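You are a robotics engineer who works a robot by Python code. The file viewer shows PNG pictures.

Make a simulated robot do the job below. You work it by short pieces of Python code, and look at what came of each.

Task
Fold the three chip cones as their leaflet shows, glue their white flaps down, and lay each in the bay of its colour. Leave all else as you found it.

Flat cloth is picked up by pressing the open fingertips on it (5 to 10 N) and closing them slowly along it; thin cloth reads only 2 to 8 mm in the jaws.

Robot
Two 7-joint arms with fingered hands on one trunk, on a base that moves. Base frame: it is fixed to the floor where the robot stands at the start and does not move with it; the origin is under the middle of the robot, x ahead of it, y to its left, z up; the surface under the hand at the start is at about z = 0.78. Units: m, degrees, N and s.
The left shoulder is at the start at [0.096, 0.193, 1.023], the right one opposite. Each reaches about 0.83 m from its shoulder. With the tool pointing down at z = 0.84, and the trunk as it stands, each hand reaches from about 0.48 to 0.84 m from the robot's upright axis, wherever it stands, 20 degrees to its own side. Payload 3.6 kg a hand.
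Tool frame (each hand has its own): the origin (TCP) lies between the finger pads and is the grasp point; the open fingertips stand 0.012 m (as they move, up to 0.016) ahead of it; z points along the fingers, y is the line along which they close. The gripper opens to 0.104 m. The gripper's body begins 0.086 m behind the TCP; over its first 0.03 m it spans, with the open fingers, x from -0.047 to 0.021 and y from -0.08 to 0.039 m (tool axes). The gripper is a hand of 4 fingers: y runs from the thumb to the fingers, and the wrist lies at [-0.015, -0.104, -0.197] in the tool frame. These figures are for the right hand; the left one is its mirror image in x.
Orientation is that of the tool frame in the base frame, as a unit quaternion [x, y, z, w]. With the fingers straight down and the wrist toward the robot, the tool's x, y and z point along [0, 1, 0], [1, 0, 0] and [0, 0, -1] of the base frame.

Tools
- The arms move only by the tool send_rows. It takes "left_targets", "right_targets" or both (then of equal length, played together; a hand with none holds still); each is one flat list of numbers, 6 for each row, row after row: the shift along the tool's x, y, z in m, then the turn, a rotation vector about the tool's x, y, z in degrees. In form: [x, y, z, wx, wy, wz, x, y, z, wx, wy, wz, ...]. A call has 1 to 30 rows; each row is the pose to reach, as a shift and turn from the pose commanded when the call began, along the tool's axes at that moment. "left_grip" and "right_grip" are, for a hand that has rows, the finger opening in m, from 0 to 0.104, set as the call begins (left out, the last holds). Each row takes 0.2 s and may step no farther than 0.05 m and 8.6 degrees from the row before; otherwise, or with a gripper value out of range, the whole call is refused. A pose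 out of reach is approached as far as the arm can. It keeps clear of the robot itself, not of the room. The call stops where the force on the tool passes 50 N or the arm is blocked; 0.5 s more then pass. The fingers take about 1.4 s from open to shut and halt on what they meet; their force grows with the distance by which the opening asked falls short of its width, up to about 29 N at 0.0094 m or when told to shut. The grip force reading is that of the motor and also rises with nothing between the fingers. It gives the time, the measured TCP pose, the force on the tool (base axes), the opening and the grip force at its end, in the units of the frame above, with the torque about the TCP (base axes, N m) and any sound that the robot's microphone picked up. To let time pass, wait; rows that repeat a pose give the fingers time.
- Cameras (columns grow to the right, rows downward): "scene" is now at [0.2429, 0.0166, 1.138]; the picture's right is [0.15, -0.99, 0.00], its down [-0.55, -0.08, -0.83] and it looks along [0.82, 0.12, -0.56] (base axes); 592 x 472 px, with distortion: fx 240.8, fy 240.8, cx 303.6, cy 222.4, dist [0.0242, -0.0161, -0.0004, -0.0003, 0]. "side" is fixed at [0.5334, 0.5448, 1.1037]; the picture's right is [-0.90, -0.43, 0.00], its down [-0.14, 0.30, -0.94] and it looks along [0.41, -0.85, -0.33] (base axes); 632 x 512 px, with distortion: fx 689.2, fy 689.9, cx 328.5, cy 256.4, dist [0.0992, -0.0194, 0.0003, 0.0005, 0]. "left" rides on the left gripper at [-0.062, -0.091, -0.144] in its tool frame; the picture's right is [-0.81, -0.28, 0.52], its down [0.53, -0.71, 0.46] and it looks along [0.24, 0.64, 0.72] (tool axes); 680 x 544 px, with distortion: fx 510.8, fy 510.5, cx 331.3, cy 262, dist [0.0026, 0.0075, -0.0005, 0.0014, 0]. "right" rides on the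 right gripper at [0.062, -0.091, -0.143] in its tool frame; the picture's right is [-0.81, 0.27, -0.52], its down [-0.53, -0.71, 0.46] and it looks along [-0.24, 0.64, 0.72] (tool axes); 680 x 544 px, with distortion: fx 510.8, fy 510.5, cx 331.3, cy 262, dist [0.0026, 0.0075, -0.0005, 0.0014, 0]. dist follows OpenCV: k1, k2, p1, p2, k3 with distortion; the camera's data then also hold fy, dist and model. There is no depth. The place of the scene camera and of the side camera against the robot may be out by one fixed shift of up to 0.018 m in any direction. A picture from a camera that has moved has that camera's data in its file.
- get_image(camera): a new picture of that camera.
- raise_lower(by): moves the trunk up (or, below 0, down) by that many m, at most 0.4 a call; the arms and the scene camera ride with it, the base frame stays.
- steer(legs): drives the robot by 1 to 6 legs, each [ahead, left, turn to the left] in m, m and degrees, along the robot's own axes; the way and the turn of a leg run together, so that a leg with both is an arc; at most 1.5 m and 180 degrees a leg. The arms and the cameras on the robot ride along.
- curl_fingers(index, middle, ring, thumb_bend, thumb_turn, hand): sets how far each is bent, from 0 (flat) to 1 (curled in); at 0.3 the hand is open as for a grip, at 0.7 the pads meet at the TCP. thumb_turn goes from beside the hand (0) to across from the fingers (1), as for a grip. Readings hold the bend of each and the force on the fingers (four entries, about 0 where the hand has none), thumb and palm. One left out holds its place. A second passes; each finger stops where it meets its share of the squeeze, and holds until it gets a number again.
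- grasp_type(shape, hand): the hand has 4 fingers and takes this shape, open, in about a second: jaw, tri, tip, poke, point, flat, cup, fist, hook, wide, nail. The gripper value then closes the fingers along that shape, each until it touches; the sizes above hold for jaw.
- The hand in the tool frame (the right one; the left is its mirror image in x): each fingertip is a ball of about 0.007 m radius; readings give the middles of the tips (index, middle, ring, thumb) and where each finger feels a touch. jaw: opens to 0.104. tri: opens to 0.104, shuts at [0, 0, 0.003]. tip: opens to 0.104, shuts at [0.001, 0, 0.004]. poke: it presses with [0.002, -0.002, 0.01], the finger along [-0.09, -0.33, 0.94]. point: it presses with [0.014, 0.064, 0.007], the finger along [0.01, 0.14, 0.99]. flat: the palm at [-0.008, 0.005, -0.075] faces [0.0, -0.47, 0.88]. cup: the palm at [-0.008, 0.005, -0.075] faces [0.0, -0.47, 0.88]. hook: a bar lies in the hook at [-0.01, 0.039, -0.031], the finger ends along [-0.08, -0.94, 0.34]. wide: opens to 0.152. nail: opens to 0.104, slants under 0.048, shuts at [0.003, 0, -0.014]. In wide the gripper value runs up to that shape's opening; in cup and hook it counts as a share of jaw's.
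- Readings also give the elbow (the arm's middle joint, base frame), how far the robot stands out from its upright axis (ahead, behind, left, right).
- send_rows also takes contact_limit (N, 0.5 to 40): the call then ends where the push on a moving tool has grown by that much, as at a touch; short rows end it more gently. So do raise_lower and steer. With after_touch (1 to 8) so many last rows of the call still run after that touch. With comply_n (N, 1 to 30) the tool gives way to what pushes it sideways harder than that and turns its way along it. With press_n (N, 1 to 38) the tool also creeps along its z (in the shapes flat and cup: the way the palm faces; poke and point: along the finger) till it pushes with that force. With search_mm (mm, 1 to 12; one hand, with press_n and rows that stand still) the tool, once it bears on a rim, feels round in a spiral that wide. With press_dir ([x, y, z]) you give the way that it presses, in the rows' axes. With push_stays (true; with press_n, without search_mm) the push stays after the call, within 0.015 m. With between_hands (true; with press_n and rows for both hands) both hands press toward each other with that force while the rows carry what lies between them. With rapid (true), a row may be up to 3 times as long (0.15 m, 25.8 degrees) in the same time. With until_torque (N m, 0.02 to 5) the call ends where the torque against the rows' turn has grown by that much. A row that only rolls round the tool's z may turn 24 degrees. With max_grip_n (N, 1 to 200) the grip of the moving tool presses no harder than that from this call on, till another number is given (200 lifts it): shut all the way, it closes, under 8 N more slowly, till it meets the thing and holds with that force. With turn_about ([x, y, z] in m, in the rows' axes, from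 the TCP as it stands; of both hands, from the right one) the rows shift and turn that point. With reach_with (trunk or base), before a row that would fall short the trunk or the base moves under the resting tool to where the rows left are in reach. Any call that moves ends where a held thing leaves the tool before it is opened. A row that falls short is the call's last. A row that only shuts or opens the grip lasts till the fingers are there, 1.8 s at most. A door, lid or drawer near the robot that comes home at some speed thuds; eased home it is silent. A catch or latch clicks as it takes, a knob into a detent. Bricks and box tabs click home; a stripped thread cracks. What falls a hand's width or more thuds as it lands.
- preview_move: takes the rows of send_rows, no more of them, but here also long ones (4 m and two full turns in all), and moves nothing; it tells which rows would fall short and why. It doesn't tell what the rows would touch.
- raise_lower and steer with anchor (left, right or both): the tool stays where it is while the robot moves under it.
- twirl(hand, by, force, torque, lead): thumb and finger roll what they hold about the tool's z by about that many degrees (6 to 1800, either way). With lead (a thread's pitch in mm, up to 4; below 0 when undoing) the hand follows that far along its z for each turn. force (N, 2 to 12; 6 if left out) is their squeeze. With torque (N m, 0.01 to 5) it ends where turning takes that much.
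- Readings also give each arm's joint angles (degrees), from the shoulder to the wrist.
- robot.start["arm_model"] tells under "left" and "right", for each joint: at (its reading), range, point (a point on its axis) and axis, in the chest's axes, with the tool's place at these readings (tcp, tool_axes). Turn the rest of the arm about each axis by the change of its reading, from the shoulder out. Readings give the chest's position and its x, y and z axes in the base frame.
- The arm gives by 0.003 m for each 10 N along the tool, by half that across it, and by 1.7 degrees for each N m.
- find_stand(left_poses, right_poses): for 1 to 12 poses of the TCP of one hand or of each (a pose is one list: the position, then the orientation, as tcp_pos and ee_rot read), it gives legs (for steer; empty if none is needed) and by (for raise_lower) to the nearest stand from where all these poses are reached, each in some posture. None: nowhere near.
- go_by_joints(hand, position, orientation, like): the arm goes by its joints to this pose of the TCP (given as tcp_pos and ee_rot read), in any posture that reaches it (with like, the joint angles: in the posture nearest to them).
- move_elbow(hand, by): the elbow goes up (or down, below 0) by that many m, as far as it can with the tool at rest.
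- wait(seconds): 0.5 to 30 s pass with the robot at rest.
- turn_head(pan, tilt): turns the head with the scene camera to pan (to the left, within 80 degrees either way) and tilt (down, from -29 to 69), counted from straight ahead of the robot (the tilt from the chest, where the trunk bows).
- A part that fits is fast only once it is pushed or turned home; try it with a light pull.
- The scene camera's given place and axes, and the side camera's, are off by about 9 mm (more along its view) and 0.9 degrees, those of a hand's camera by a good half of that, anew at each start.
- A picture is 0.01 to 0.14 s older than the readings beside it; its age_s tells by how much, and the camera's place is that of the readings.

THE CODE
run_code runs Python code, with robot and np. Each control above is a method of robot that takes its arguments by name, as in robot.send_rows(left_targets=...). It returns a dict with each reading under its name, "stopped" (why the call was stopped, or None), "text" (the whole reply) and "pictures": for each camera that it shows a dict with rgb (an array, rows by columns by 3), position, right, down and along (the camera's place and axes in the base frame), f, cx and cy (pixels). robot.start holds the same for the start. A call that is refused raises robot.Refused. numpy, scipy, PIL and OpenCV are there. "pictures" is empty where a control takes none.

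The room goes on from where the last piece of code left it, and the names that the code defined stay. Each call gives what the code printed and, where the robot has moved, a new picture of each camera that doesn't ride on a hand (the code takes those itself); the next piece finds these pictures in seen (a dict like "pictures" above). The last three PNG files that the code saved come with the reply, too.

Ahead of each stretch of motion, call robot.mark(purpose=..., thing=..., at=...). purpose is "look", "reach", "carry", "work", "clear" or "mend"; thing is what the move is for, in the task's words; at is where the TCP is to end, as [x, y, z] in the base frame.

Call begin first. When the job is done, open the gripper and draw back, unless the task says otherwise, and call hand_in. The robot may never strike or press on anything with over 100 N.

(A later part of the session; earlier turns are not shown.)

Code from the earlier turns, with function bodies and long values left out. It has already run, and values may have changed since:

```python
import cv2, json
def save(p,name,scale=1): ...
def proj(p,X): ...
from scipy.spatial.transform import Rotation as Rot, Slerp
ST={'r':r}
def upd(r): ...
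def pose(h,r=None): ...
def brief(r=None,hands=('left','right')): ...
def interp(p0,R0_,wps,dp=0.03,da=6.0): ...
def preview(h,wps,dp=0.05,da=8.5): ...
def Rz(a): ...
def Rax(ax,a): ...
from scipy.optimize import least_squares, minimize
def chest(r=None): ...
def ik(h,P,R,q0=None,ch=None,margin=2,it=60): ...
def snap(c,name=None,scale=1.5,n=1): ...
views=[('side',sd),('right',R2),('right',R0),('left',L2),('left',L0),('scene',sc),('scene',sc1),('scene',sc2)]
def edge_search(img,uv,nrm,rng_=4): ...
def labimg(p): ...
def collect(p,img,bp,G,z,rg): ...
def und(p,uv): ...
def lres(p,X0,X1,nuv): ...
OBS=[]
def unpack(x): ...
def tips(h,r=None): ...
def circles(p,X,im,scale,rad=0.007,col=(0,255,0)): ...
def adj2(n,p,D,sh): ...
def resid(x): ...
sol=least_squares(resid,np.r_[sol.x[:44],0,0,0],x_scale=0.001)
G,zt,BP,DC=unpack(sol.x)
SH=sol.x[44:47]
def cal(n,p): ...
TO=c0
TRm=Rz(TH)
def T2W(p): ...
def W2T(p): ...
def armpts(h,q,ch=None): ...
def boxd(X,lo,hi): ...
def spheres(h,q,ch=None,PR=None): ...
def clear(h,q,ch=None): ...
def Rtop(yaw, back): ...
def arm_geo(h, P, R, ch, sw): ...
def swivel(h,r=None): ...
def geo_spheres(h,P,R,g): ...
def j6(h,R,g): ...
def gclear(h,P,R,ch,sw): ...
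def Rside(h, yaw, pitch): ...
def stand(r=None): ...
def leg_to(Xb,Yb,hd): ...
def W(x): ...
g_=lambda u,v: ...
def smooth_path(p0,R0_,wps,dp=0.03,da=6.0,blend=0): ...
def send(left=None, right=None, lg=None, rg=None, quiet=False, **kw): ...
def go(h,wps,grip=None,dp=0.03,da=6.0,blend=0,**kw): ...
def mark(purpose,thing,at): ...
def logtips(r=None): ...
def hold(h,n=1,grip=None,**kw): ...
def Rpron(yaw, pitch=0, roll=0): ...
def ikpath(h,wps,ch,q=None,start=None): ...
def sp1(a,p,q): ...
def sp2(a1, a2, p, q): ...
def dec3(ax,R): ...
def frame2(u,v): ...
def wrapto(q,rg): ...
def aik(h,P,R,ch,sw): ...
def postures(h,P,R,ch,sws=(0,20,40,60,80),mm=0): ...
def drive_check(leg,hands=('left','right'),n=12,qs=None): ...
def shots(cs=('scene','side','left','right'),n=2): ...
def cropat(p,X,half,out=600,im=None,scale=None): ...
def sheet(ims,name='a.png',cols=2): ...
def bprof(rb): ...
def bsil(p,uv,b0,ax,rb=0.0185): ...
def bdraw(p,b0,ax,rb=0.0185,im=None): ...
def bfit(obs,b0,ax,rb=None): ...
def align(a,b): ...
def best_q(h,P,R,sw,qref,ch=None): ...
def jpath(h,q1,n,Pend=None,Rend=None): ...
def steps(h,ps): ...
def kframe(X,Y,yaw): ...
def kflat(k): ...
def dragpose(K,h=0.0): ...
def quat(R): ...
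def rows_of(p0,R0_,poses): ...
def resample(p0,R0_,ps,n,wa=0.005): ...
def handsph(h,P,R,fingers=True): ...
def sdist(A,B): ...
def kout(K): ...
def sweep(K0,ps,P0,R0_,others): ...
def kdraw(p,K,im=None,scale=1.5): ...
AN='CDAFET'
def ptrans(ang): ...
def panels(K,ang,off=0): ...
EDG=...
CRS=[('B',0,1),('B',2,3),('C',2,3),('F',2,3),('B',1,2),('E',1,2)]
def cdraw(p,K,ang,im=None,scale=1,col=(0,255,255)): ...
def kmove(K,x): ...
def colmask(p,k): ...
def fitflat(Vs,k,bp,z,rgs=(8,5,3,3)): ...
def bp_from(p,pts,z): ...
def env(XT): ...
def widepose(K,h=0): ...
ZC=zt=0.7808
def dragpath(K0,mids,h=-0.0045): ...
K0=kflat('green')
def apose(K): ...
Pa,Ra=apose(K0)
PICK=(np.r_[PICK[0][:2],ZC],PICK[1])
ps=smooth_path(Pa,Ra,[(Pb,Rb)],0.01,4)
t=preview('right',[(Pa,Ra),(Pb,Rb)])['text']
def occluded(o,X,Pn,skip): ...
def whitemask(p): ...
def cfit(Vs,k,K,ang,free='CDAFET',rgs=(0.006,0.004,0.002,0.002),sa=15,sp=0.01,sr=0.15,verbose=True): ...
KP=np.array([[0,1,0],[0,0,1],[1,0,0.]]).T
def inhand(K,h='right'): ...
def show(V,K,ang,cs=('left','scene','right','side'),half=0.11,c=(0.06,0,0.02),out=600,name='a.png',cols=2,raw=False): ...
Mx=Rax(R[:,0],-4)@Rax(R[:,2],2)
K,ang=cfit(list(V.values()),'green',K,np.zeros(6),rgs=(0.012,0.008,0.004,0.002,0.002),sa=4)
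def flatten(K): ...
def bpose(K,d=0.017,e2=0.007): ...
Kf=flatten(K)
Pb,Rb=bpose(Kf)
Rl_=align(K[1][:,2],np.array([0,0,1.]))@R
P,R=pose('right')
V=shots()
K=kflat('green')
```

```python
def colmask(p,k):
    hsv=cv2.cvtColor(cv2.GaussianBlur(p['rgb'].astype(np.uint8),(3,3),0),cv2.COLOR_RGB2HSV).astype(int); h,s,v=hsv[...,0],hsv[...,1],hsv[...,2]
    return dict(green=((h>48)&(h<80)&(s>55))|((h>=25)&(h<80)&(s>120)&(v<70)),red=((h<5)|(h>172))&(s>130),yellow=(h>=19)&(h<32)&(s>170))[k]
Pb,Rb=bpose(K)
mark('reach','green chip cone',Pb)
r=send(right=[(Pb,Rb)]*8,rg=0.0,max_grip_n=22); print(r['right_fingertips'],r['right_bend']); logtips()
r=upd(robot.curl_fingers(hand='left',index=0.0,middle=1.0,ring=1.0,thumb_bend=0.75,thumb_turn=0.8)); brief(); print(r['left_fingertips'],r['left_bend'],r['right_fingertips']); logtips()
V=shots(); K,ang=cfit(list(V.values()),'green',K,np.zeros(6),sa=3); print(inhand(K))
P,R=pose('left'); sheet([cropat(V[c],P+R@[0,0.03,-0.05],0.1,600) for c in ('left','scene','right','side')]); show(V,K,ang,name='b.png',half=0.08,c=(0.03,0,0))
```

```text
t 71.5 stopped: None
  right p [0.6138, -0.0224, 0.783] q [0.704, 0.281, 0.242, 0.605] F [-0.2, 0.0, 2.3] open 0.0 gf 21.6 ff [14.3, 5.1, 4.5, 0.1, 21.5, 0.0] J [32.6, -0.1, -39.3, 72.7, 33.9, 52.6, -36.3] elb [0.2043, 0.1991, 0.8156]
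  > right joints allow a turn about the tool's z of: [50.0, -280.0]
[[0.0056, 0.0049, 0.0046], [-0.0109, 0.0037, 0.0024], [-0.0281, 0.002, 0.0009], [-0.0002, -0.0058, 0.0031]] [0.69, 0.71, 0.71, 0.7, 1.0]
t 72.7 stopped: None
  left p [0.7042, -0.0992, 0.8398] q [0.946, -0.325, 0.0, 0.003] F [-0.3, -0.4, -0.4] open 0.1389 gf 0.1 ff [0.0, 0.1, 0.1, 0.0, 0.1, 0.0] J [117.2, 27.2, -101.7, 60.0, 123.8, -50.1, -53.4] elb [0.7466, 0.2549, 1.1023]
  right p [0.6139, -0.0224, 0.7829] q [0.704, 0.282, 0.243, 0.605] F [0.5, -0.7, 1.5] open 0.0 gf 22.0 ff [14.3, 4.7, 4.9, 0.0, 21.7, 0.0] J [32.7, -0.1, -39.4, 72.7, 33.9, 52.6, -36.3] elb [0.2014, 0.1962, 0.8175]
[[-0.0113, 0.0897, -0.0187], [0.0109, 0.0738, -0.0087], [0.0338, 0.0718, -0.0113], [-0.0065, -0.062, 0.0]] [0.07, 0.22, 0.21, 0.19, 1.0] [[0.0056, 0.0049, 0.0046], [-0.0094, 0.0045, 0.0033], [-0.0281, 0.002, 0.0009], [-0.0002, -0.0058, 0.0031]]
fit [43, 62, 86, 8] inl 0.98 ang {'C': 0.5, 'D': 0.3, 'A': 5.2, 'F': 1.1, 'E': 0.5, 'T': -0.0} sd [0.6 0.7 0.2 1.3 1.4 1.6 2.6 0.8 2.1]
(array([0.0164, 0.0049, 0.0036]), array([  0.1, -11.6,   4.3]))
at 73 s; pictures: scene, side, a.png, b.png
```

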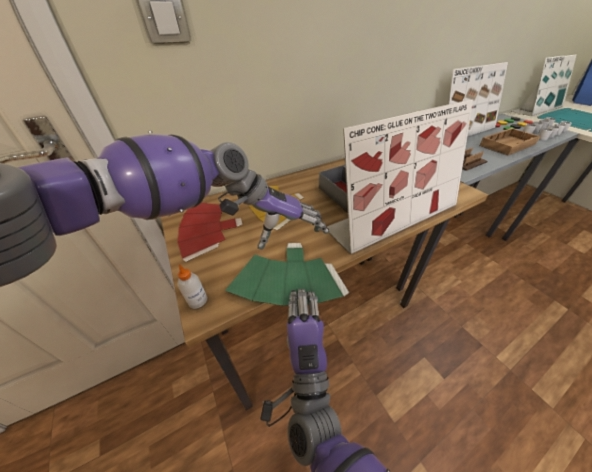

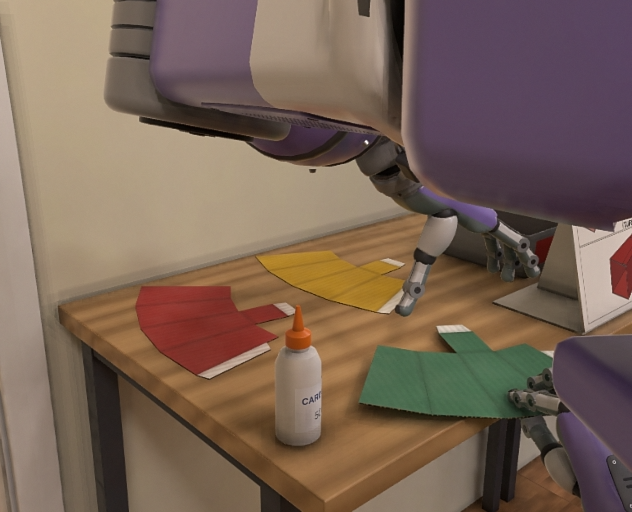

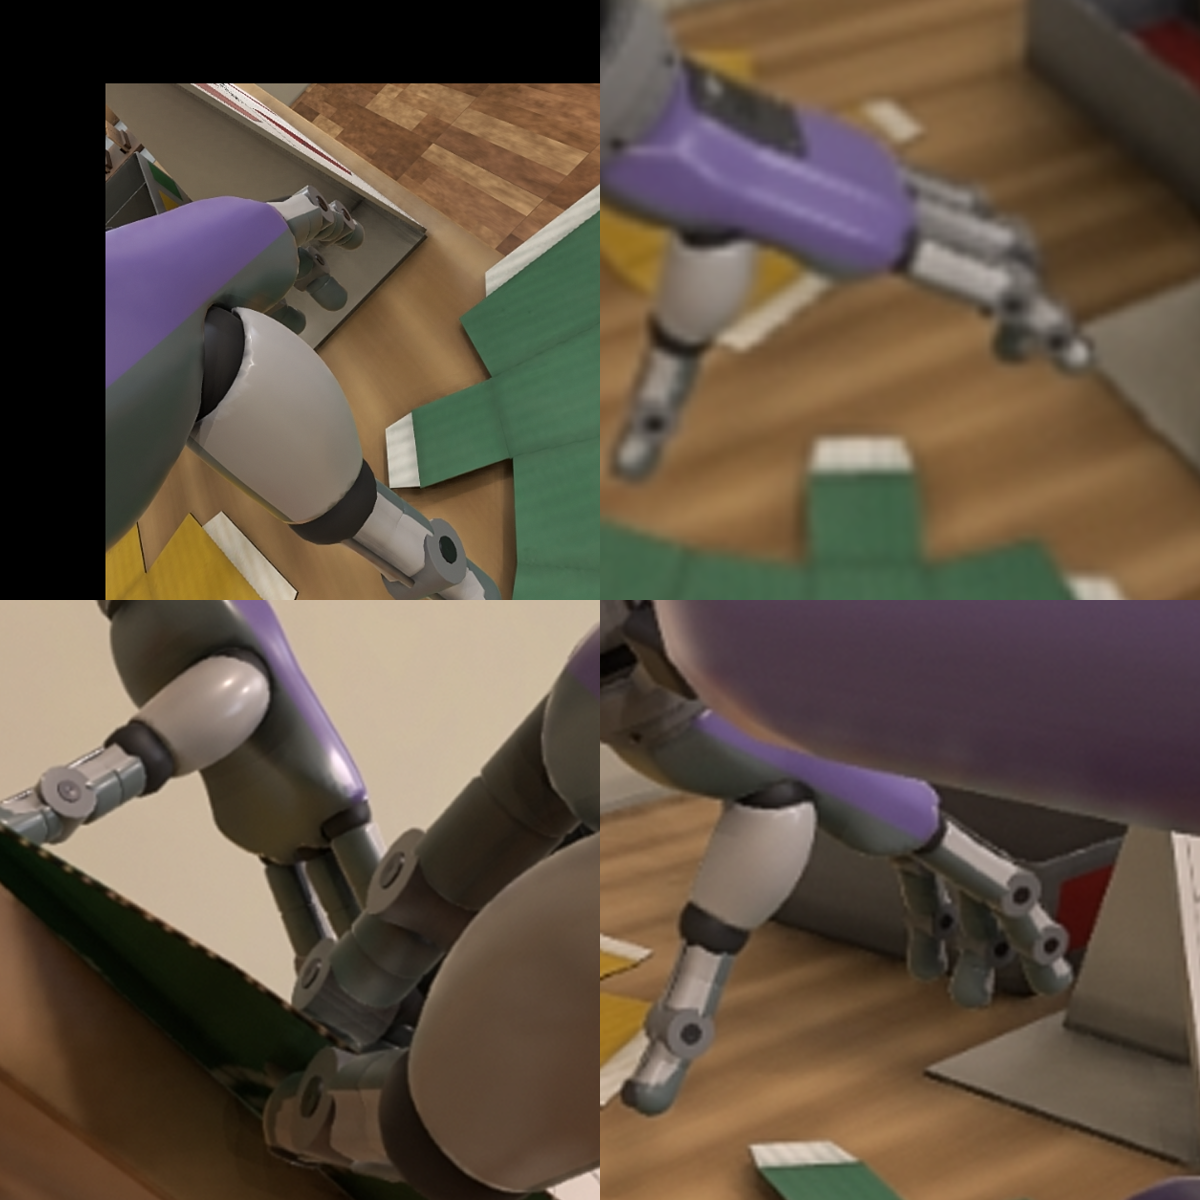

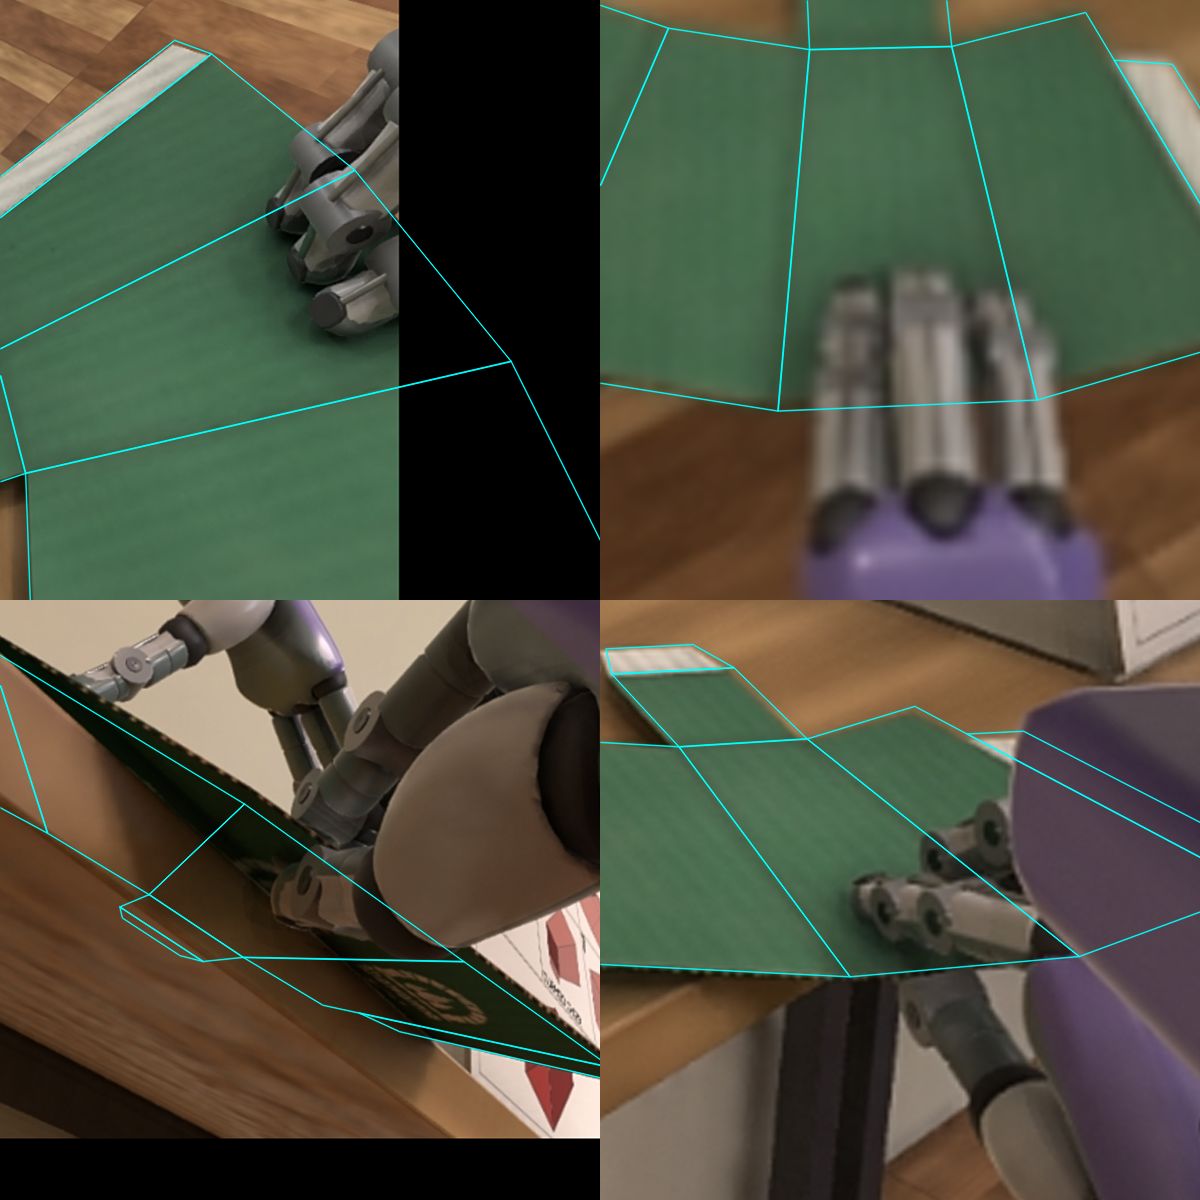

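```python
def KR(ahead,left,z,psi,pitch=0,roll=0):
    x,y,hd=ST['r']['robot x, y, heading']; return np.array([x,y,0])+Rz(hd)@np.array([ahead,left,z]),Rz(hd+psi)@Rax([0,1,0],pitch)@Rax([1,0,0],roll)
P,R=pose('right'); KH=(R.T@(K[0]-P),R.T@K[1])
def right_for(K): R=K[1]@KH[1].T; return K[0]-R@KH[0],R
def K_now(): P,R=pose('right'); return P+R@KH[0],R@KH[1]
ROD=np.array([0,0.88,0.475]);ROD/=np.linalg.norm(ROD); TIP=np.array([-0.012,0.100,-0.028])
def rodR(f,pad):
    return frame2(np.array(f,float),np.array(pad,float))@frame2(ROD,np.array([0,-0.475,0.88])).T
def rodpose(X,R): return X-R@TIP,R
for Kw in [KR(0.42,-0.04,0.99,20),KR(0.45,-0.06,0.98,30),KR(0.42,-0.08,0.98,35)]:
    print('---',W2T(Kw[0]),postures('right',*right_for(Kw),chest(),(30,)))
    for X,fd in [((0.065,0.115,-0.01),(-0.2,-1,0)),((0.05,0.04,0.085),(-0.2,-1,0)),((0.05,-0.005,0.055),(-0.2,-1,-0.5))]:
        Pl,Rl_=rodpose(Kw[0]+Kw[1]@np.array(X),rodR(Kw[1]@np.array(fd),[0,0,-1]))
        print('  ',[x for x in postures('left',Pl,Rl_,chest(),(20,50,80)) if x[1][5]<0],round(float(gclear('left',Pl,Rl_,chest(),50)[0]),3))
```

```text
--- [-0.1535 -0.2365  0.211 ] [(30, [26, 32, -41, 139, -82, -31, 85], 5), (30, [26, 32, -41, 139, 98, 31, -95], 5)]
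   [(20, [49, 25, 11, 108, 93, -101, -52], 14), (50, [48, 48, -7, 108, 109, -77, -56], 36), (80, [68, 70, -43, 108, 132, -55, -70], 32)] 0.06
   [(20, [65, 24, -1, 114, 91, -96, -32], 19), (50, [71, 48, -22, 114, 107, -71, -36], 30), (80, [101, 65, -66, 114, 130, -48, -50], 30)] 0.154
   [(50, [94, 36, -37, 109, 92, -93, -18], 22), (80, [120, 50, -74, 109, 109, -68, -23], 35), (80, [-60, 130, 106, 109, 109, -68, -23], 6)] 0.171
--- [-0.1404 -0.2701  0.201 ] [(30, [22, 27, -22, 133, -111, -6, 127], 11), (30, [22, 27, -22, 133, 69, 6, -53], 11)]
   [(20, [42, 23, 12, 118, 85, -93, -45], 22), (50, [40, 47, -3, 118, 100, -67, -47], 26), (80, [55, 71, -34, 118, 121, -42, -58], 26)] 0.075
   [(20, [61, 22, -1, 121, 81, -91, -25], 23), (50, [67, 47, -22, 121, 94, -64, -24], 23), (80, [98, 66, -65, 121, 113, -38, -31], 23)] 0.158
   [(50, [92, 35, -38, 112, 83, -91, -8], 24), (80, [119, 49, -74, 112, 99, -65, -9], 32), (80, [-61, 131, 106, 112, 99, -65, -9], 5)] 0.163
--- [-0.1764 -0.2693  0.201 ] [(30, [13, 26, -11, 136, 144, -10, -124], 8), (30, [13, 26, -11, 136, -36, 10, 56], 8)]
   [(20, [32, 20, 15, 133, 81, -90, -39], 11), (50, [27, 46, 4, 133, 91, -62, -37], 11), (80, [31, 72, -15, 133, 104, -34, -41], 11)] 0.119
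   [(20, [55, 21, -2, 134, 74, -90, -14], 10), (50, [61, 47, -19, 134, 83, -62, -8], 10), (80, [93, 69, -61, 134, 91, -34, -6], 10)] 0.183
   [(50, [90, 34, -37, 123, 79, -92, 6], 21), (80, [118, 49, -72, 123, 91, -65, 8], 21), (80, [-62, 131, 108, 123, 91, -65, 8], 4)] 0.168
at 73 s; pictures: none, as the robot has not moved
```

```python
def track(h,ps,sw=None,q=None):
    q=np.array(ST['r'][h+'_joint angles'] if q is None else q,float); out=[]
    for P,R in ps:
        q,e,a=ik(h,P,R,q); out.append((q.copy(),e+0.003*a))
    return out
KW=KR(0.42,-0.05,0.94,45); print(W2T(KW[0]),postures('right',*right_for(KW),chest(),(20,40)))
FC=np.array([-0.55,-1,0])
for X,fd in [((0.06,0.11,-0.012),FC),((0.05,0.04,0.085),FC),((0.05,-0.005,0.055),FC+[0,0,-0.5])]:
    Pl,Rl_=rodpose(KW[0]+KW[1]@np.array(X),rodR(KW[1]@np.array(fd),[0,0,-1]))
    print('  ',W2T(Pl),[x for x in postures('left',Pl,Rl_,chest(),(20,50,80)) if x[1][5]<0],round(float(gclear('left',Pl,Rl_,chest(),50)[0]),3))
P,R=pose('right'); Pw,Rw=right_for(KW)
Rl0=rodR(KW[1]@FC,[0,0,-1]); Pl0,_=rodpose(KW[0]+KW[1]@np.array([0.105,0.185,0.03]),Rl0)
PL,RL=pose('left'); n=18
psR=resample(P,R,smooth_path(P,R,[(P+T2W([-0.012,0,0.02])-TO,R),(Pw-[0,0,0.05],Rz(-20)@Rw),(Pw,Rw)],0.01,2,blend=4),n)
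psL=resample(PL,RL,smooth_path(PL,RL,[(T2W([0.06,-0.22,0.2]),Rz(10)@Rax(RL[:,0],10)@RL),(T2W([-0.01,-0.06,0.27]),Rl0),(Pl0,Rl0)],0.01,2,blend=8),n)
print(steps('left',psL),steps('right',psR))
def ksph(K,ang,rad=0.002):
    o=[]
    for k,Q in panels(K,ang).items():
        na,nb=(10,6) if k in 'ABCD' else (8,2) if k=='F' else (4,4)
        o+=[Q[0]*(1-a)*(1-b)+Q[1]*a*(1-b)+Q[2]*a*b+Q[3]*(1-a)*b for a in np.linspace(0,1,na) for b in np.linspace(0,1,nb)]
    return np.c_[np.array(o),np.full(len(o),rad)]
for a,b,(ql,el),(qr,er) in zip(psL,psR,track('left',psL),track('right',psR)):
    Kt=(b[0]+b[1]@KH[0],b[1]@KH[1]); S=ksph(Kt,np.zeros(6)); hs=np.r_[handsph('left',*a),[[*(a[0]+a[1]@TIP),0.01]]]
    print(round(sdist(hs,S),3),round(float(min((v).min() for k,v in env(W2T(S[:,:3])).items())),3),round(float(min((v-hs[:,3]).min() for k,v in env(W2T(hs[:,:3])).items())),3),min(clear('left',ql).values()),ql.round(),round(el,3),qr.round(),round(er,3))
```

```text
[-0.1592 -0.2447  0.161 ] [(20, [15, 17, -9, 126, 128, -29, -108], 18), (20, [15, 17, -9, 126, -52, 29, 72], 18), (40, [20, 33, -22, 126, -7, 19, 32], 18)]
   [-0.0838 -0.0591  0.0769] [(20, [29, 18, 18, 124, 86, -96, -53], 19), (50, [23, 43, 5, 124, 99, -69, -54], 20), (80, [26, 69, -13, 124, 117, -42, -64], 20)] 0.098
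   [-0.0815 -0.1298  0.1739] [(20, [49, 22, 4, 127, 84, -92, -31], 17), (50, [51, 48, -12, 127, 96, -64, -30], 17), (80, [78, 71, -51, 127, 113, -38, -39], 17)] 0.139
   [-0.0664 -0.1527  0.1799] [(20, [69, 17, -10, 120, 69, -112, -19], 3), (50, [79, 41, -32, 120, 84, -86, -13], 24), (80, [109, 57, -72, 120, 97, -60, -13], 24)] 0.154
(np.float64(0.033), np.float64(4.8)) (np.float64(0.016), np.float64(2.9))
0.053 0.011 0.042 0.105 [ 122.   30. -104.   67.  122.  -50.  -45.] 0.0 [ 30.   1. -39.  79.  34.  49. -38.] 0.0
0.07 0.023 0.05 0.109 [ 127.   31. -107.   72.  120.  -51.  -38.] 0.0 [ 28.   3. -38.  84.  35.  46. -39.] 0.0
0.086 0.034 0.058 0.114 [ 132.   33. -108.   75.  119.  -53.  -32.] 0.0 [ 26.   6. -38.  89.  35.  43. -39.] 0.0
0.102 0.044 0.068 0.121 [ 136.   33. -109.   79.  118.  -55.  -27.] 0.0 [ 25.   8. -38.  94.  36.  41. -39.] 0.0
0.12 0.054 0.087 0.138 [ 140.   37. -109.   83.  118.  -57.  -23.] 0.0 [ 23.  11. -37.  99.  37.  38. -39.] 0.0
0.129 0.063 0.113 0.164 [ 142.   43. -108.   90.  118.  -55.  -24.] 0.0 [ 22.  13. -37. 103.  37.  36. -39.] 0.0
0.135 0.073 0.115 0.171 [ 142.   49. -107.   96.  120.  -53.  -26.] 0.0 [ 20.  16. -36. 107.  38.  34. -39.] 0.0
0.136 0.082 0.11 0.167 [ 141.   56. -105.  101.  122.  -52.  -30.] 0.0 [ 19.  18. -36. 110.  39.  32. -39.] 0.0
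0.14 0.091 0.109 0.166 [ 140.   62. -103.  105.  125.  -51.  -34.] 0.0 [ 18.  21. -35. 114.  39.  30. -38.] 0.0
0.145 0.1 0.11 0.168 [ 139.   67. -101.  108.  129.  -50.  -39.] 0.0 [ 16.  24. -34. 118.  40.  28. -37.] 0.0
0.151 0.109 0.115 0.172 [137.  73. -99. 111. 134. -50. -45.] 0.0 [ 16.  27. -33. 121.  41.  26. -36.] 0.0
0.155 0.117 0.121 0.177 [136.  78. -97. 113. 140. -50. -52.] 0.0 [ 16.  30. -33. 123.  42.  25. -34.] 0.0
0.151 0.125 0.122 0.176 [133.  84. -96. 116. 145. -50. -59.] 0.0 [ 18.  33. -33. 124.  43.  24. -32.] 0.0
0.121 0.129 0.112 0.162 [130.  88. -98. 118. 147. -49. -65.] 0.0 [ 20.  36. -34. 125.  43.  24. -29.] 0.0
0.091 0.132 0.107 0.15 [ 128.   91. -101.  120.  147.  -48.  -71.] 0.0 [ 22.  39. -35. 125.  44.  24. -26.] 0.0
0.068 0.132 0.112 0.144 [ 125.   94. -104.  121.  148.  -47.  -77.] 0.0 [ 25.  42. -36. 126.  44.  24. -22.] 0.0
0.056 0.134 0.109 0.131 [ 123.   96. -107.  122.  150.  -46.  -84.] 0.0 [ 28.  45. -37. 126.  44.  24. -19.] 0.0
0.051 0.136 0.105 0.124 [ 120.   98. -111.  121.  152.  -46.  -92.] 0.0 [ 31.  48. -39. 126.  44.  25. -15.] 0.0
at 73 s; pictures: none, as the robot has not moved
```

```python
mark('carry','green chip cone',Pw)
r=send(left=psL,right=psR); print(r['left_fingertips'],r['left_bend'],r['right_fingertips'],r['right_bend']); logtips()
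FR=[]
def shots(cs=('scene','side','left','right'),n=2,keep=True):
    raw={c:snap(c,None,1,n) for c in cs}
    if keep: FR.append((raw,{k:v for k,v in ST['r'].items() if k!='pictures'}))
    return {c:cal(c,p) for c,p in raw.items()}
V=shots(); K=K_now(); show(V,K,np.zeros(6),half=0.13,c=(0.06,0.03,0),out=700); save(V['scene'],'b.png',2)
```

```text
t 76.8 stopped: None
  left p [0.6761, 0.2227, 0.9003] q [0.912, -0.33, -0.083, 0.231] F [0.9, 0.1, -0.6] open 0.0913 gf 0.0 ff [0.1, 0.1, 0.0, 0.0, 0.0, 0.0] J [121.3, 98.6, -111.4, 121.7, 151.3, -45.7, -91.5] elb [0.7352, 0.6193, 1.1172]
  right p [0.4972, 0.0118, 0.9434] q [0.585, 0.509, 0.376, 0.506] F [0.1, 0.1, 0.1] open 0.0 gf 21.7 ff [15.4, 2.9, 3.7, 0.0, 22.2, 0.0] J [30.7, 47.8, -39.5, 126.0, 44.7, 24.8, -15.7] elb [-0.0048, 0.0752, 0.904]
  > left joints allow a turn about the tool's z of: [150.0, -40.0]
  > right joints allow a turn about the tool's z of: [40.0, -120.0]
[[-0.0112, 0.0908, -0.0205], [0.0114, 0.0291, -0.0075], [0.03, 0.0249, -0.0071], [-0.0179, -0.0117, 0.0057]] [0.05, 0.59, 0.6, 0.77, 0.9] [[0.007, 0.0051, 0.0052], [-0.0108, 0.0033, 0.0029], [-0.0279, -0.0001, 0.0009], [-0.0002, -0.0058, 0.0031]] [0.68, 0.71, 0.72, 0.7, 1.0]
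at 77 s; pictures: scene, side, a.png, b.png
```

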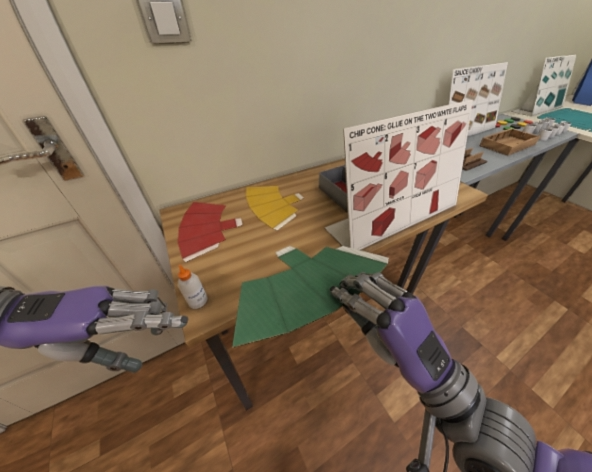

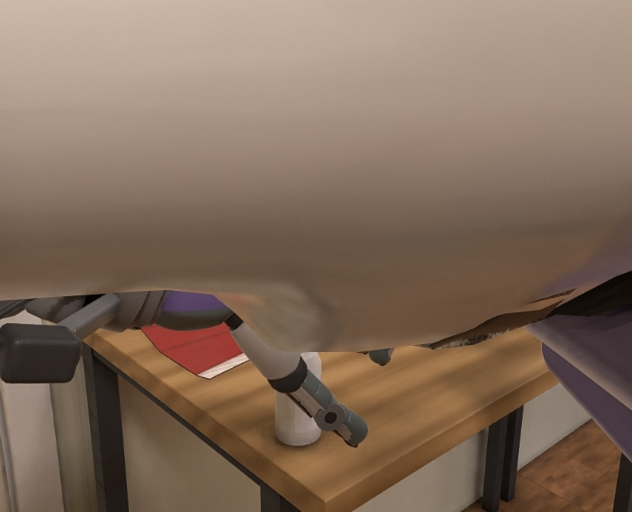

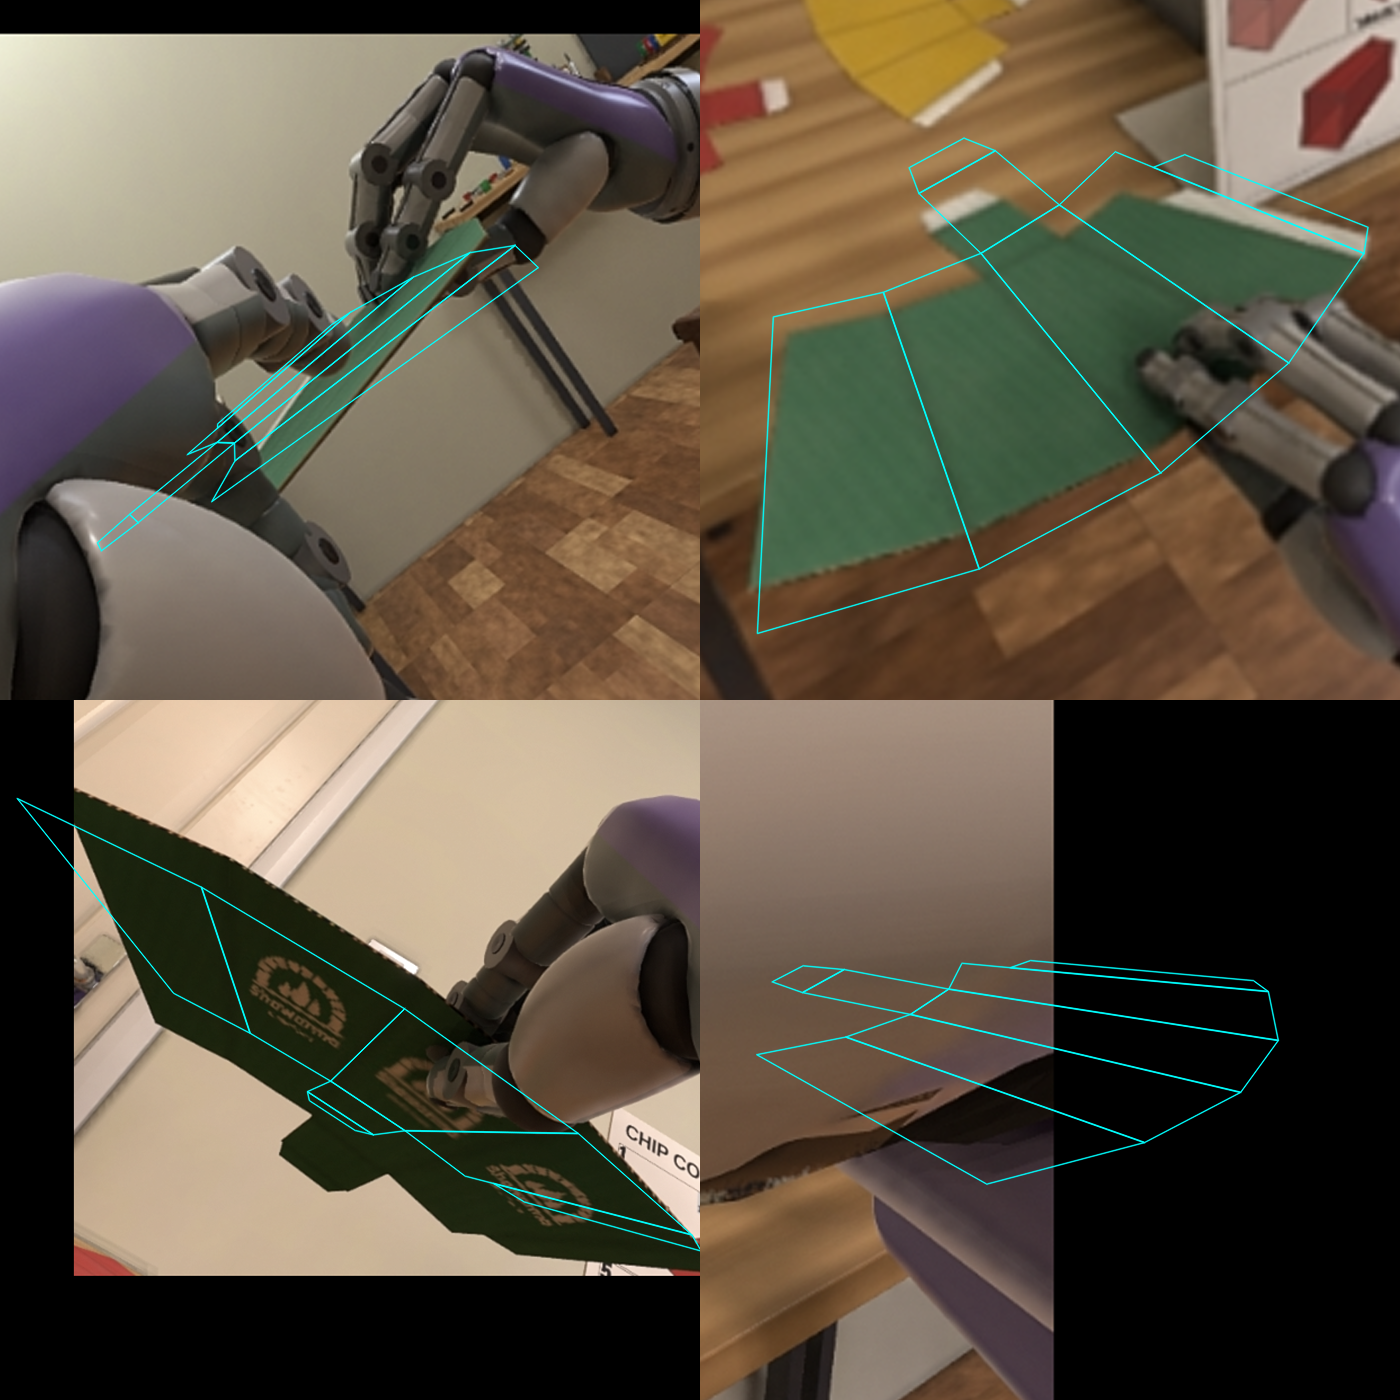

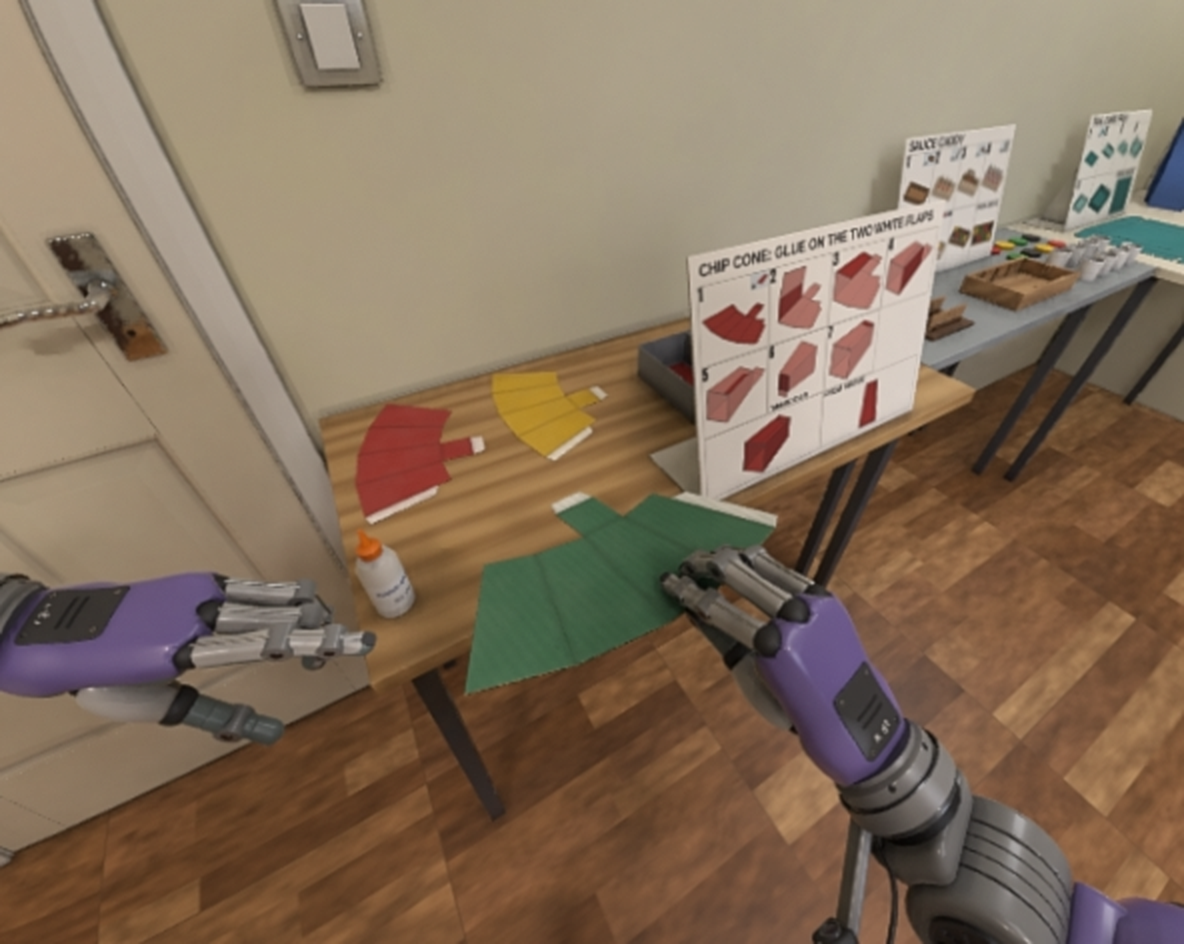

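```python
def kpts(V,K,ang,obs,free=''):
    # obs: (camera, panel, corner, u, v)
    fi=[AN.index(c) for c in free]; a0=np.array(ang,float)
    def un(x):
        a=a0.copy(); a[fi]+=np.degrees(x[6:]); return kmove(K,x),a
    def res(x):
        Pn=panels(*un(x)); return np.r_[np.concatenate([(proj(c,Pn[q][i])[0]-[u,v])/3 for c,q,i,u,v in obs]),x[:3]/0.01,x[3:]/0.5]
    s=least_squares(res,np.zeros(6+len(fi)),x_scale=0.01); print('pts',(s.fun[:2*len(obs)]*3).round(0)); return un(s.x)
cs={q:cropat(V[q],K[0]+K[1]@np.array((0.06,0.03,0)),0.13,700) for q in V}
K,ang=kpts(V,K,np.zeros(6),[(cs['scene'],'D',3,50,590),(cs['scene'],'D',2,87,335),(cs['scene'],'A',1,417,195),(cs['scene'],'F',3,665,253),(cs['right'],'D',2,157,323),(cs['right'],'B',2,313,414),(cs['right'],'B',1,388,473),(cs['right'],'A',1,452,531)])
K,ang=cfit([V[c] for c in ('scene','left','right')],'green',K,np.zeros(6),sa=3); print(inhand(K))
show(V,K,ang,cs=('scene','right'),half=0.13,c=(0.06,0.03,0),out=700)
P,R=pose('right'); sheet([cropat(V[c],P+R@[-0.005,0.015,-0.02],0.055,700) for c in ('left','right')],'b.png')
```

```text
pts [-0. -0. -1.  1.  2. -2.  1.  1. -1. -0.  3.  1.  1.  0. -5. -1.]
fit [58, 19, 77] inl 0.98 ang {'C': 1.6, 'D': -0.1, 'A': -0.3, 'F': -3.0, 'E': 0.9, 'T': -0.6} sd [0.7 0.3 0.3 1.1 1.2 1.4 2.5 0.9 2.7]
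(array([ 0.0154,  0.0064, -0.0025]), array([1. , 2.3, 8.8]))
at 77 s; pictures: a.png, b.png
```

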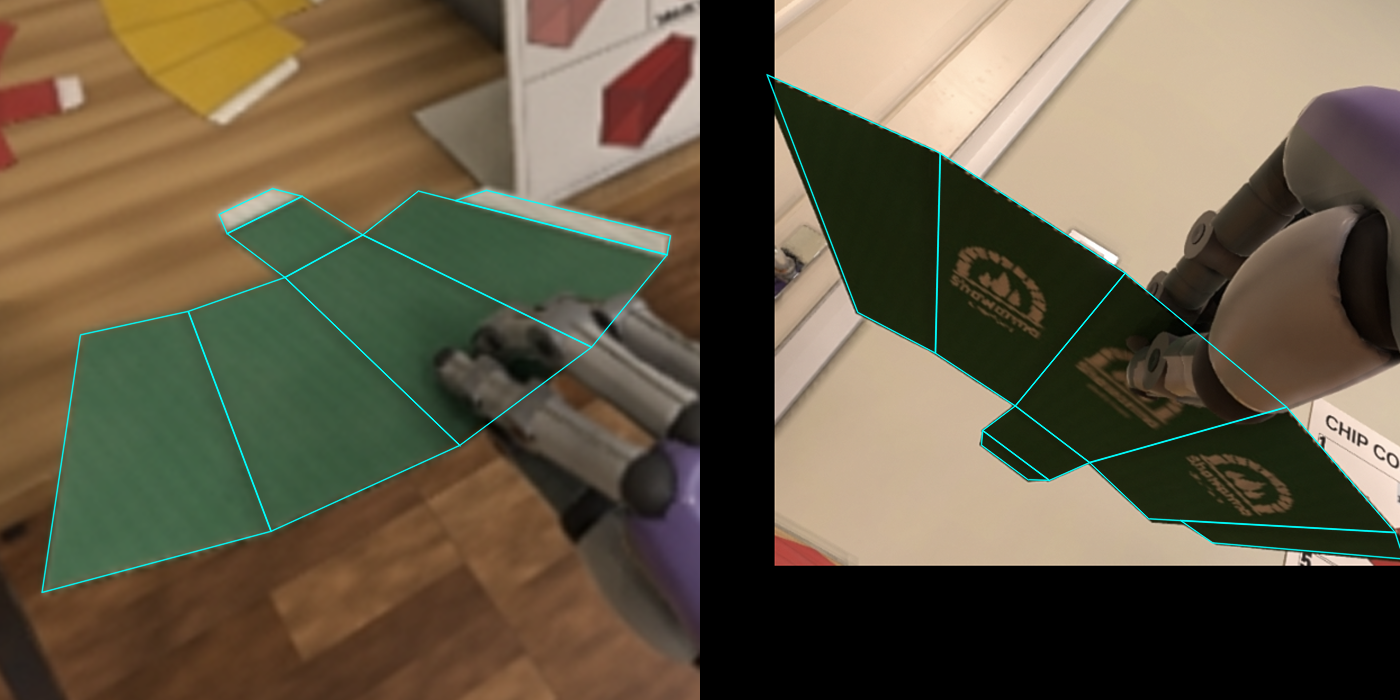

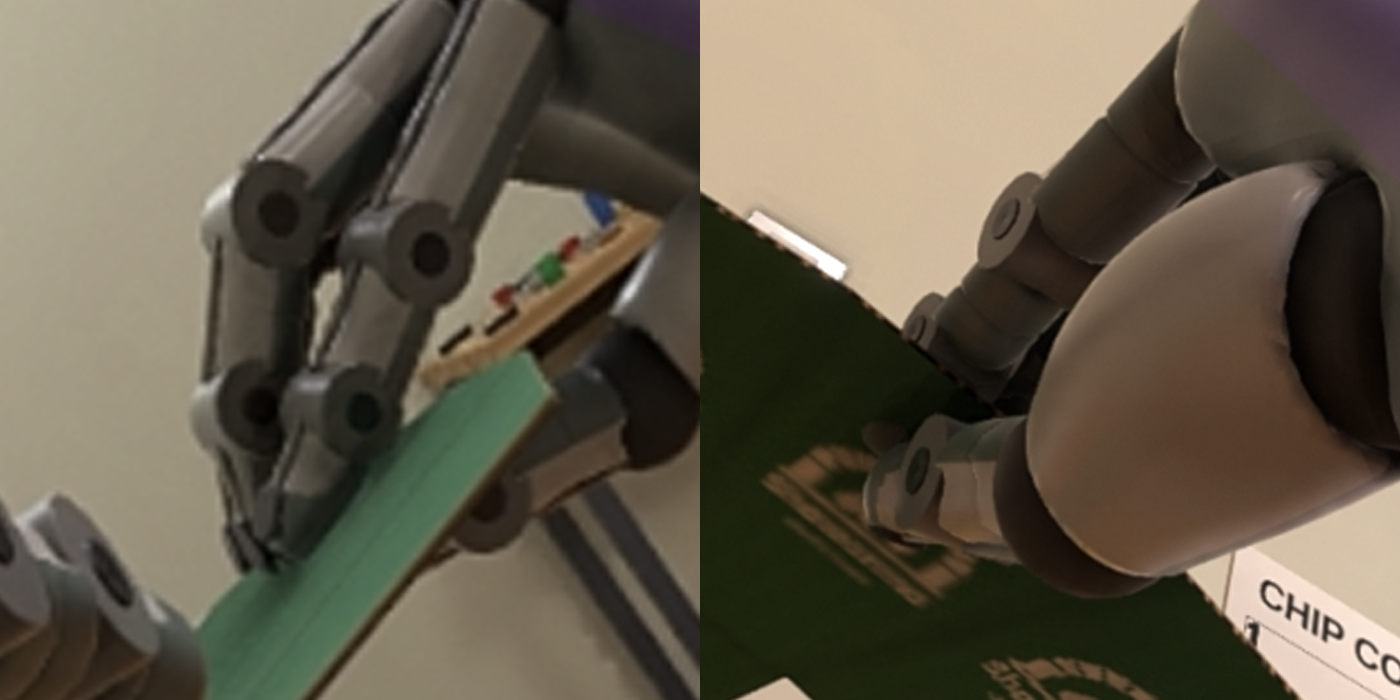

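```python
import inspect
def cobs(p,k,K,ang,rg,img=None,m=None,wm=None):
    img=labimg(p) if img is None else img; m=colmask(p,k) if m is None else m; wm=whitemask(p) if wm is None else wm
    Pn=panels(K,ang,-0.0006); ob=[]
    for ei,(q,i,j) in enumerate(EDG+CRS):
        a,b=Pn[q][i],Pn[q][j]; z=(np.array([a,b])-p['position'])@p['along']
        if z.min()<0.04: continue
        if ei>=len(EDG) and q not in 'FE' and abs(ang[AN.index({('B',0):'A',('B',2):'C',('C',2):'D',('B',1):'E'}[(q,i)])])<25: continue
        A,B_,Cc=proj(p,[a,b,Pn[q].mean(0)]); Ln=np.linalg.norm(B_-A)
        if Ln<7 or Ln>3000: continue
        t=(B_-A)/Ln; n=np.array([t[1],-t[0]]); n*=np.sign(n@(Cc-A)) or 1
        px=float(np.clip(rg*p['f']/z.mean(),2.5,20)); gd=max(2.5,0.002*p['f']/z.mean()); ss=np.linspace(0.15,0.85,int(np.clip(Ln/7,2,8))); Xs=a+(b-a)*ss[:,None]
        for X,uv in zip(Xs,proj(p,Xs)):
            if occluded(p['position'],X,Pn,(q,)): continue
            e=edge_search(img,uv,n,px)
            if e is None: continue
            pi,po=(e+gd*n).round().astype(int),(e-gd*n).round().astype(int)
            if min(pi.min(),po.min())<0 or max(pi[0],po[0])>=m.shape[1] or max(pi[1],po[1])>=m.shape[0]: continue
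            ci,co=m[pi[1],pi[0]],m[po[1],po[0]]
            if not ((ci or co) if ei>=len(EDG) else (ci or (q in 'FT' and wm[pi[1],pi[0]]))): continue
            ob.append((ei,*e))
    if not ob: return None
    ob=np.array(ob); return ob[:,0].astype(int),und(p,ob[:,1:]),ob[:,1:]
def cres(cams,obs,K,ang):
    Pn=panels(K,ang,-0.0006); E=np.array([[Pn[q][i],Pn[q][j]] for q,i,j in EDG+CRS]); o=[]
    for p,ob in zip(cams,obs):
        if ob is None: continue
        z=abs((K[0]+K[1][:,0]*0.06-p['position'])@p['along']); o.append(lres(p,E[ob[0],0],E[ob[0],1],ob[1])/np.hypot(0.5,0.0008*p['f']/z))
    return np.concatenate(o)
def cfit(Vs,k,K,ang,free='CDAFET',rgs=(0.006,0.004,0.002,0.002),sa=15,sp=0.01,sr=0.15,verbose=True):
    a0=np.array(ang,float); fi=[AN.index(c) for c in free]; dat=[(labimg(p),colmask(p,k),whitemask(p)) for p in Vs]; x=np.zeros(6+len(fi)); sa=np.broadcast_to(sa,6)[fi]
    def un(x):
        a=a0.copy(); a[fi]+=np.degrees(x[6:]); return kmove(K,x),a
    for rg in rgs:
        obs=[cobs(p,k,*un(x),rg,*d) for p,d in zip(Vs,dat)]
        s=least_squares(lambda x:np.r_[cres(Vs,obs,*un(x)),x[:3]/sp,x[3:6]/sr,np.degrees(x[6:])/sa],x,loss='cauchy',f_scale=1.0 if rg<0.003 else 2.5,x_scale=np.r_[[.001]*3,[.02]*(len(x)-3)]); x=s.x
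    K2,a=un(x); sd_=np.sqrt(np.diag(np.linalg.pinv(s.jac.T@s.jac)))
    if verbose: print('fit',[0 if o is None else len(o[0]) for o in obs],'inl',(abs(s.fun)<1.5).mean().round(2),'ang',dict(zip(AN,a.round(1).tolist())),'sd',np.degrees(sd_[3:]).round(1))
    return K2,a
CS3=('scene','left','right')
K,ang=cfit([V[c] for c in CS3],'green',K,np.zeros(6),free='')
CF=[]
def addframe(K,ang,k,cs=CS3,pinch=True):
    raw,rd=FR[-1]; CF.append(dict(raw=[(c,raw[c]) for c in cs],obs=[cobs(cal(c,raw[c]),k,K,ang,0.002) for c in cs],K=K,ang=np.array(ang,float),tip=tips('right',rd)[0] if pinch else None))
addframe(K,ang,'green')
# the two blanks that still lie flat, seen by the head now
views.append(('scene',FR[-1][0]['scene']))
for k in ('red','yellow'):
    p=V['scene']; o=collect(p,labimg(p),BP[k],G,0.780,3); OBS.append((len(views)-1,k,o[:,0].astype(int),und(p,o[:,1:])))
XB=sol.x.copy(); G_fix=G.copy()
def ba():
    global XB,DC,SH
    def rs(x):
        xx=x[:47].copy(); xx[:10]=G_fix; _,z,bp,D=unpack(xx); sh=xx[44:47]; o=[resid(xx),[(z-0.7808)/0.0005],x[:10]-G_fix]
        for i,fr in enumerate(CF):
            Kx=kmove(fr['K'],x[47+6*i:53+6*i]); o.append(cres([adj2(c,p,D,sh) for c,p in fr['raw']],fr['obs'],Kx,fr['ang'])/1.5)
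            if fr['tip'] is not None: o.append([((fr['tip']-Kx[0])@Kx[1][:,2]-0.0048)/0.0005])
        return np.concatenate(o)
    s=least_squares(rs,np.r_[XB[:47],np.zeros(6*len(CF))],x_scale=0.001,loss='soft_l1',f_scale=1.5); XB=s.x[:47]
    _,z,bp,DC=unpack(XB); SH=XB[44:47]
    for k in ('red','yellow'): BP[k]=bp[k]
    for i,fr in enumerate(CF): fr['K']=kmove(fr['K'],s.x[47+6*i:53+6*i])
    print(z,DC,SH,np.median(abs(s.fun)))
ba()
V={c:cal(c,p) for c,p in FR[-1][0].items()}
K,ang=cfit([V[c] for c in CS3],'green',CF[-1]['K'],np.zeros(6),sa=3); print(inhand(K),(tips('right')-K[0])@K[1])
P,R=pose('right'); KH=(R.T@(K[0]-P),R.T@K[1])
ims=[]
for c in CS3:
    q=cropat(V[c],P+R@[0.0,0.01,0.0],0.06,600); im=cdraw(q,K,ang); circles(q,np.r_[tips('right'),tips('left')],im,1); ims.append(im)
sheet(ims,cols=3)
```

```text
fit [58, 23, 87] inl 0.98 ang {'C': 0.0, 'D': 0.0, 'A': 0.0, 'F': 0.0, 'E': 0.0, 'T': 0.0} sd [0.1 0.1 0.2]
0.7798103063208494 {'side': array([-0.0037,  0.0051, -0.0053, -0.0009, -0.0132, -0.0149]), 'right': array([-0.0013,  0.0001, -0.0044, -0.0008, -0.0099,  0.0001]), 'left': array([ 0.0044, -0.0007, -0.002 , -0.0052,  0.0073, -0.0095]), 'scene': array([ 0.0058, -0.0067,  0.0245,  0.0001, -0.0056,  0.0047])} [-0.0062  0.0029  0.0141] 0.14271359569752473
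fit [58, 21, 89] inl 0.97 ang {'C': 0.6, 'D': 0.2, 'A': 0.7, 'F': -2.8, 'E': 0.8, 'T': -0.8} sd [0.6 0.2 0.2 0.9 0.9 1.2 2.4 0.8 2.7]
(array([ 0.0168,  0.0057, -0.002 ]), array([0.7, 2.1, 9.5])) [[ 0.0219  0.0134  0.0021]
 [ 0.0194 -0.0044  0.0031]
 [ 0.0173 -0.0218  0.0025]
 [ 0.0201  0.0046 -0.0076]]
at 77 s; pictures: a.png
```

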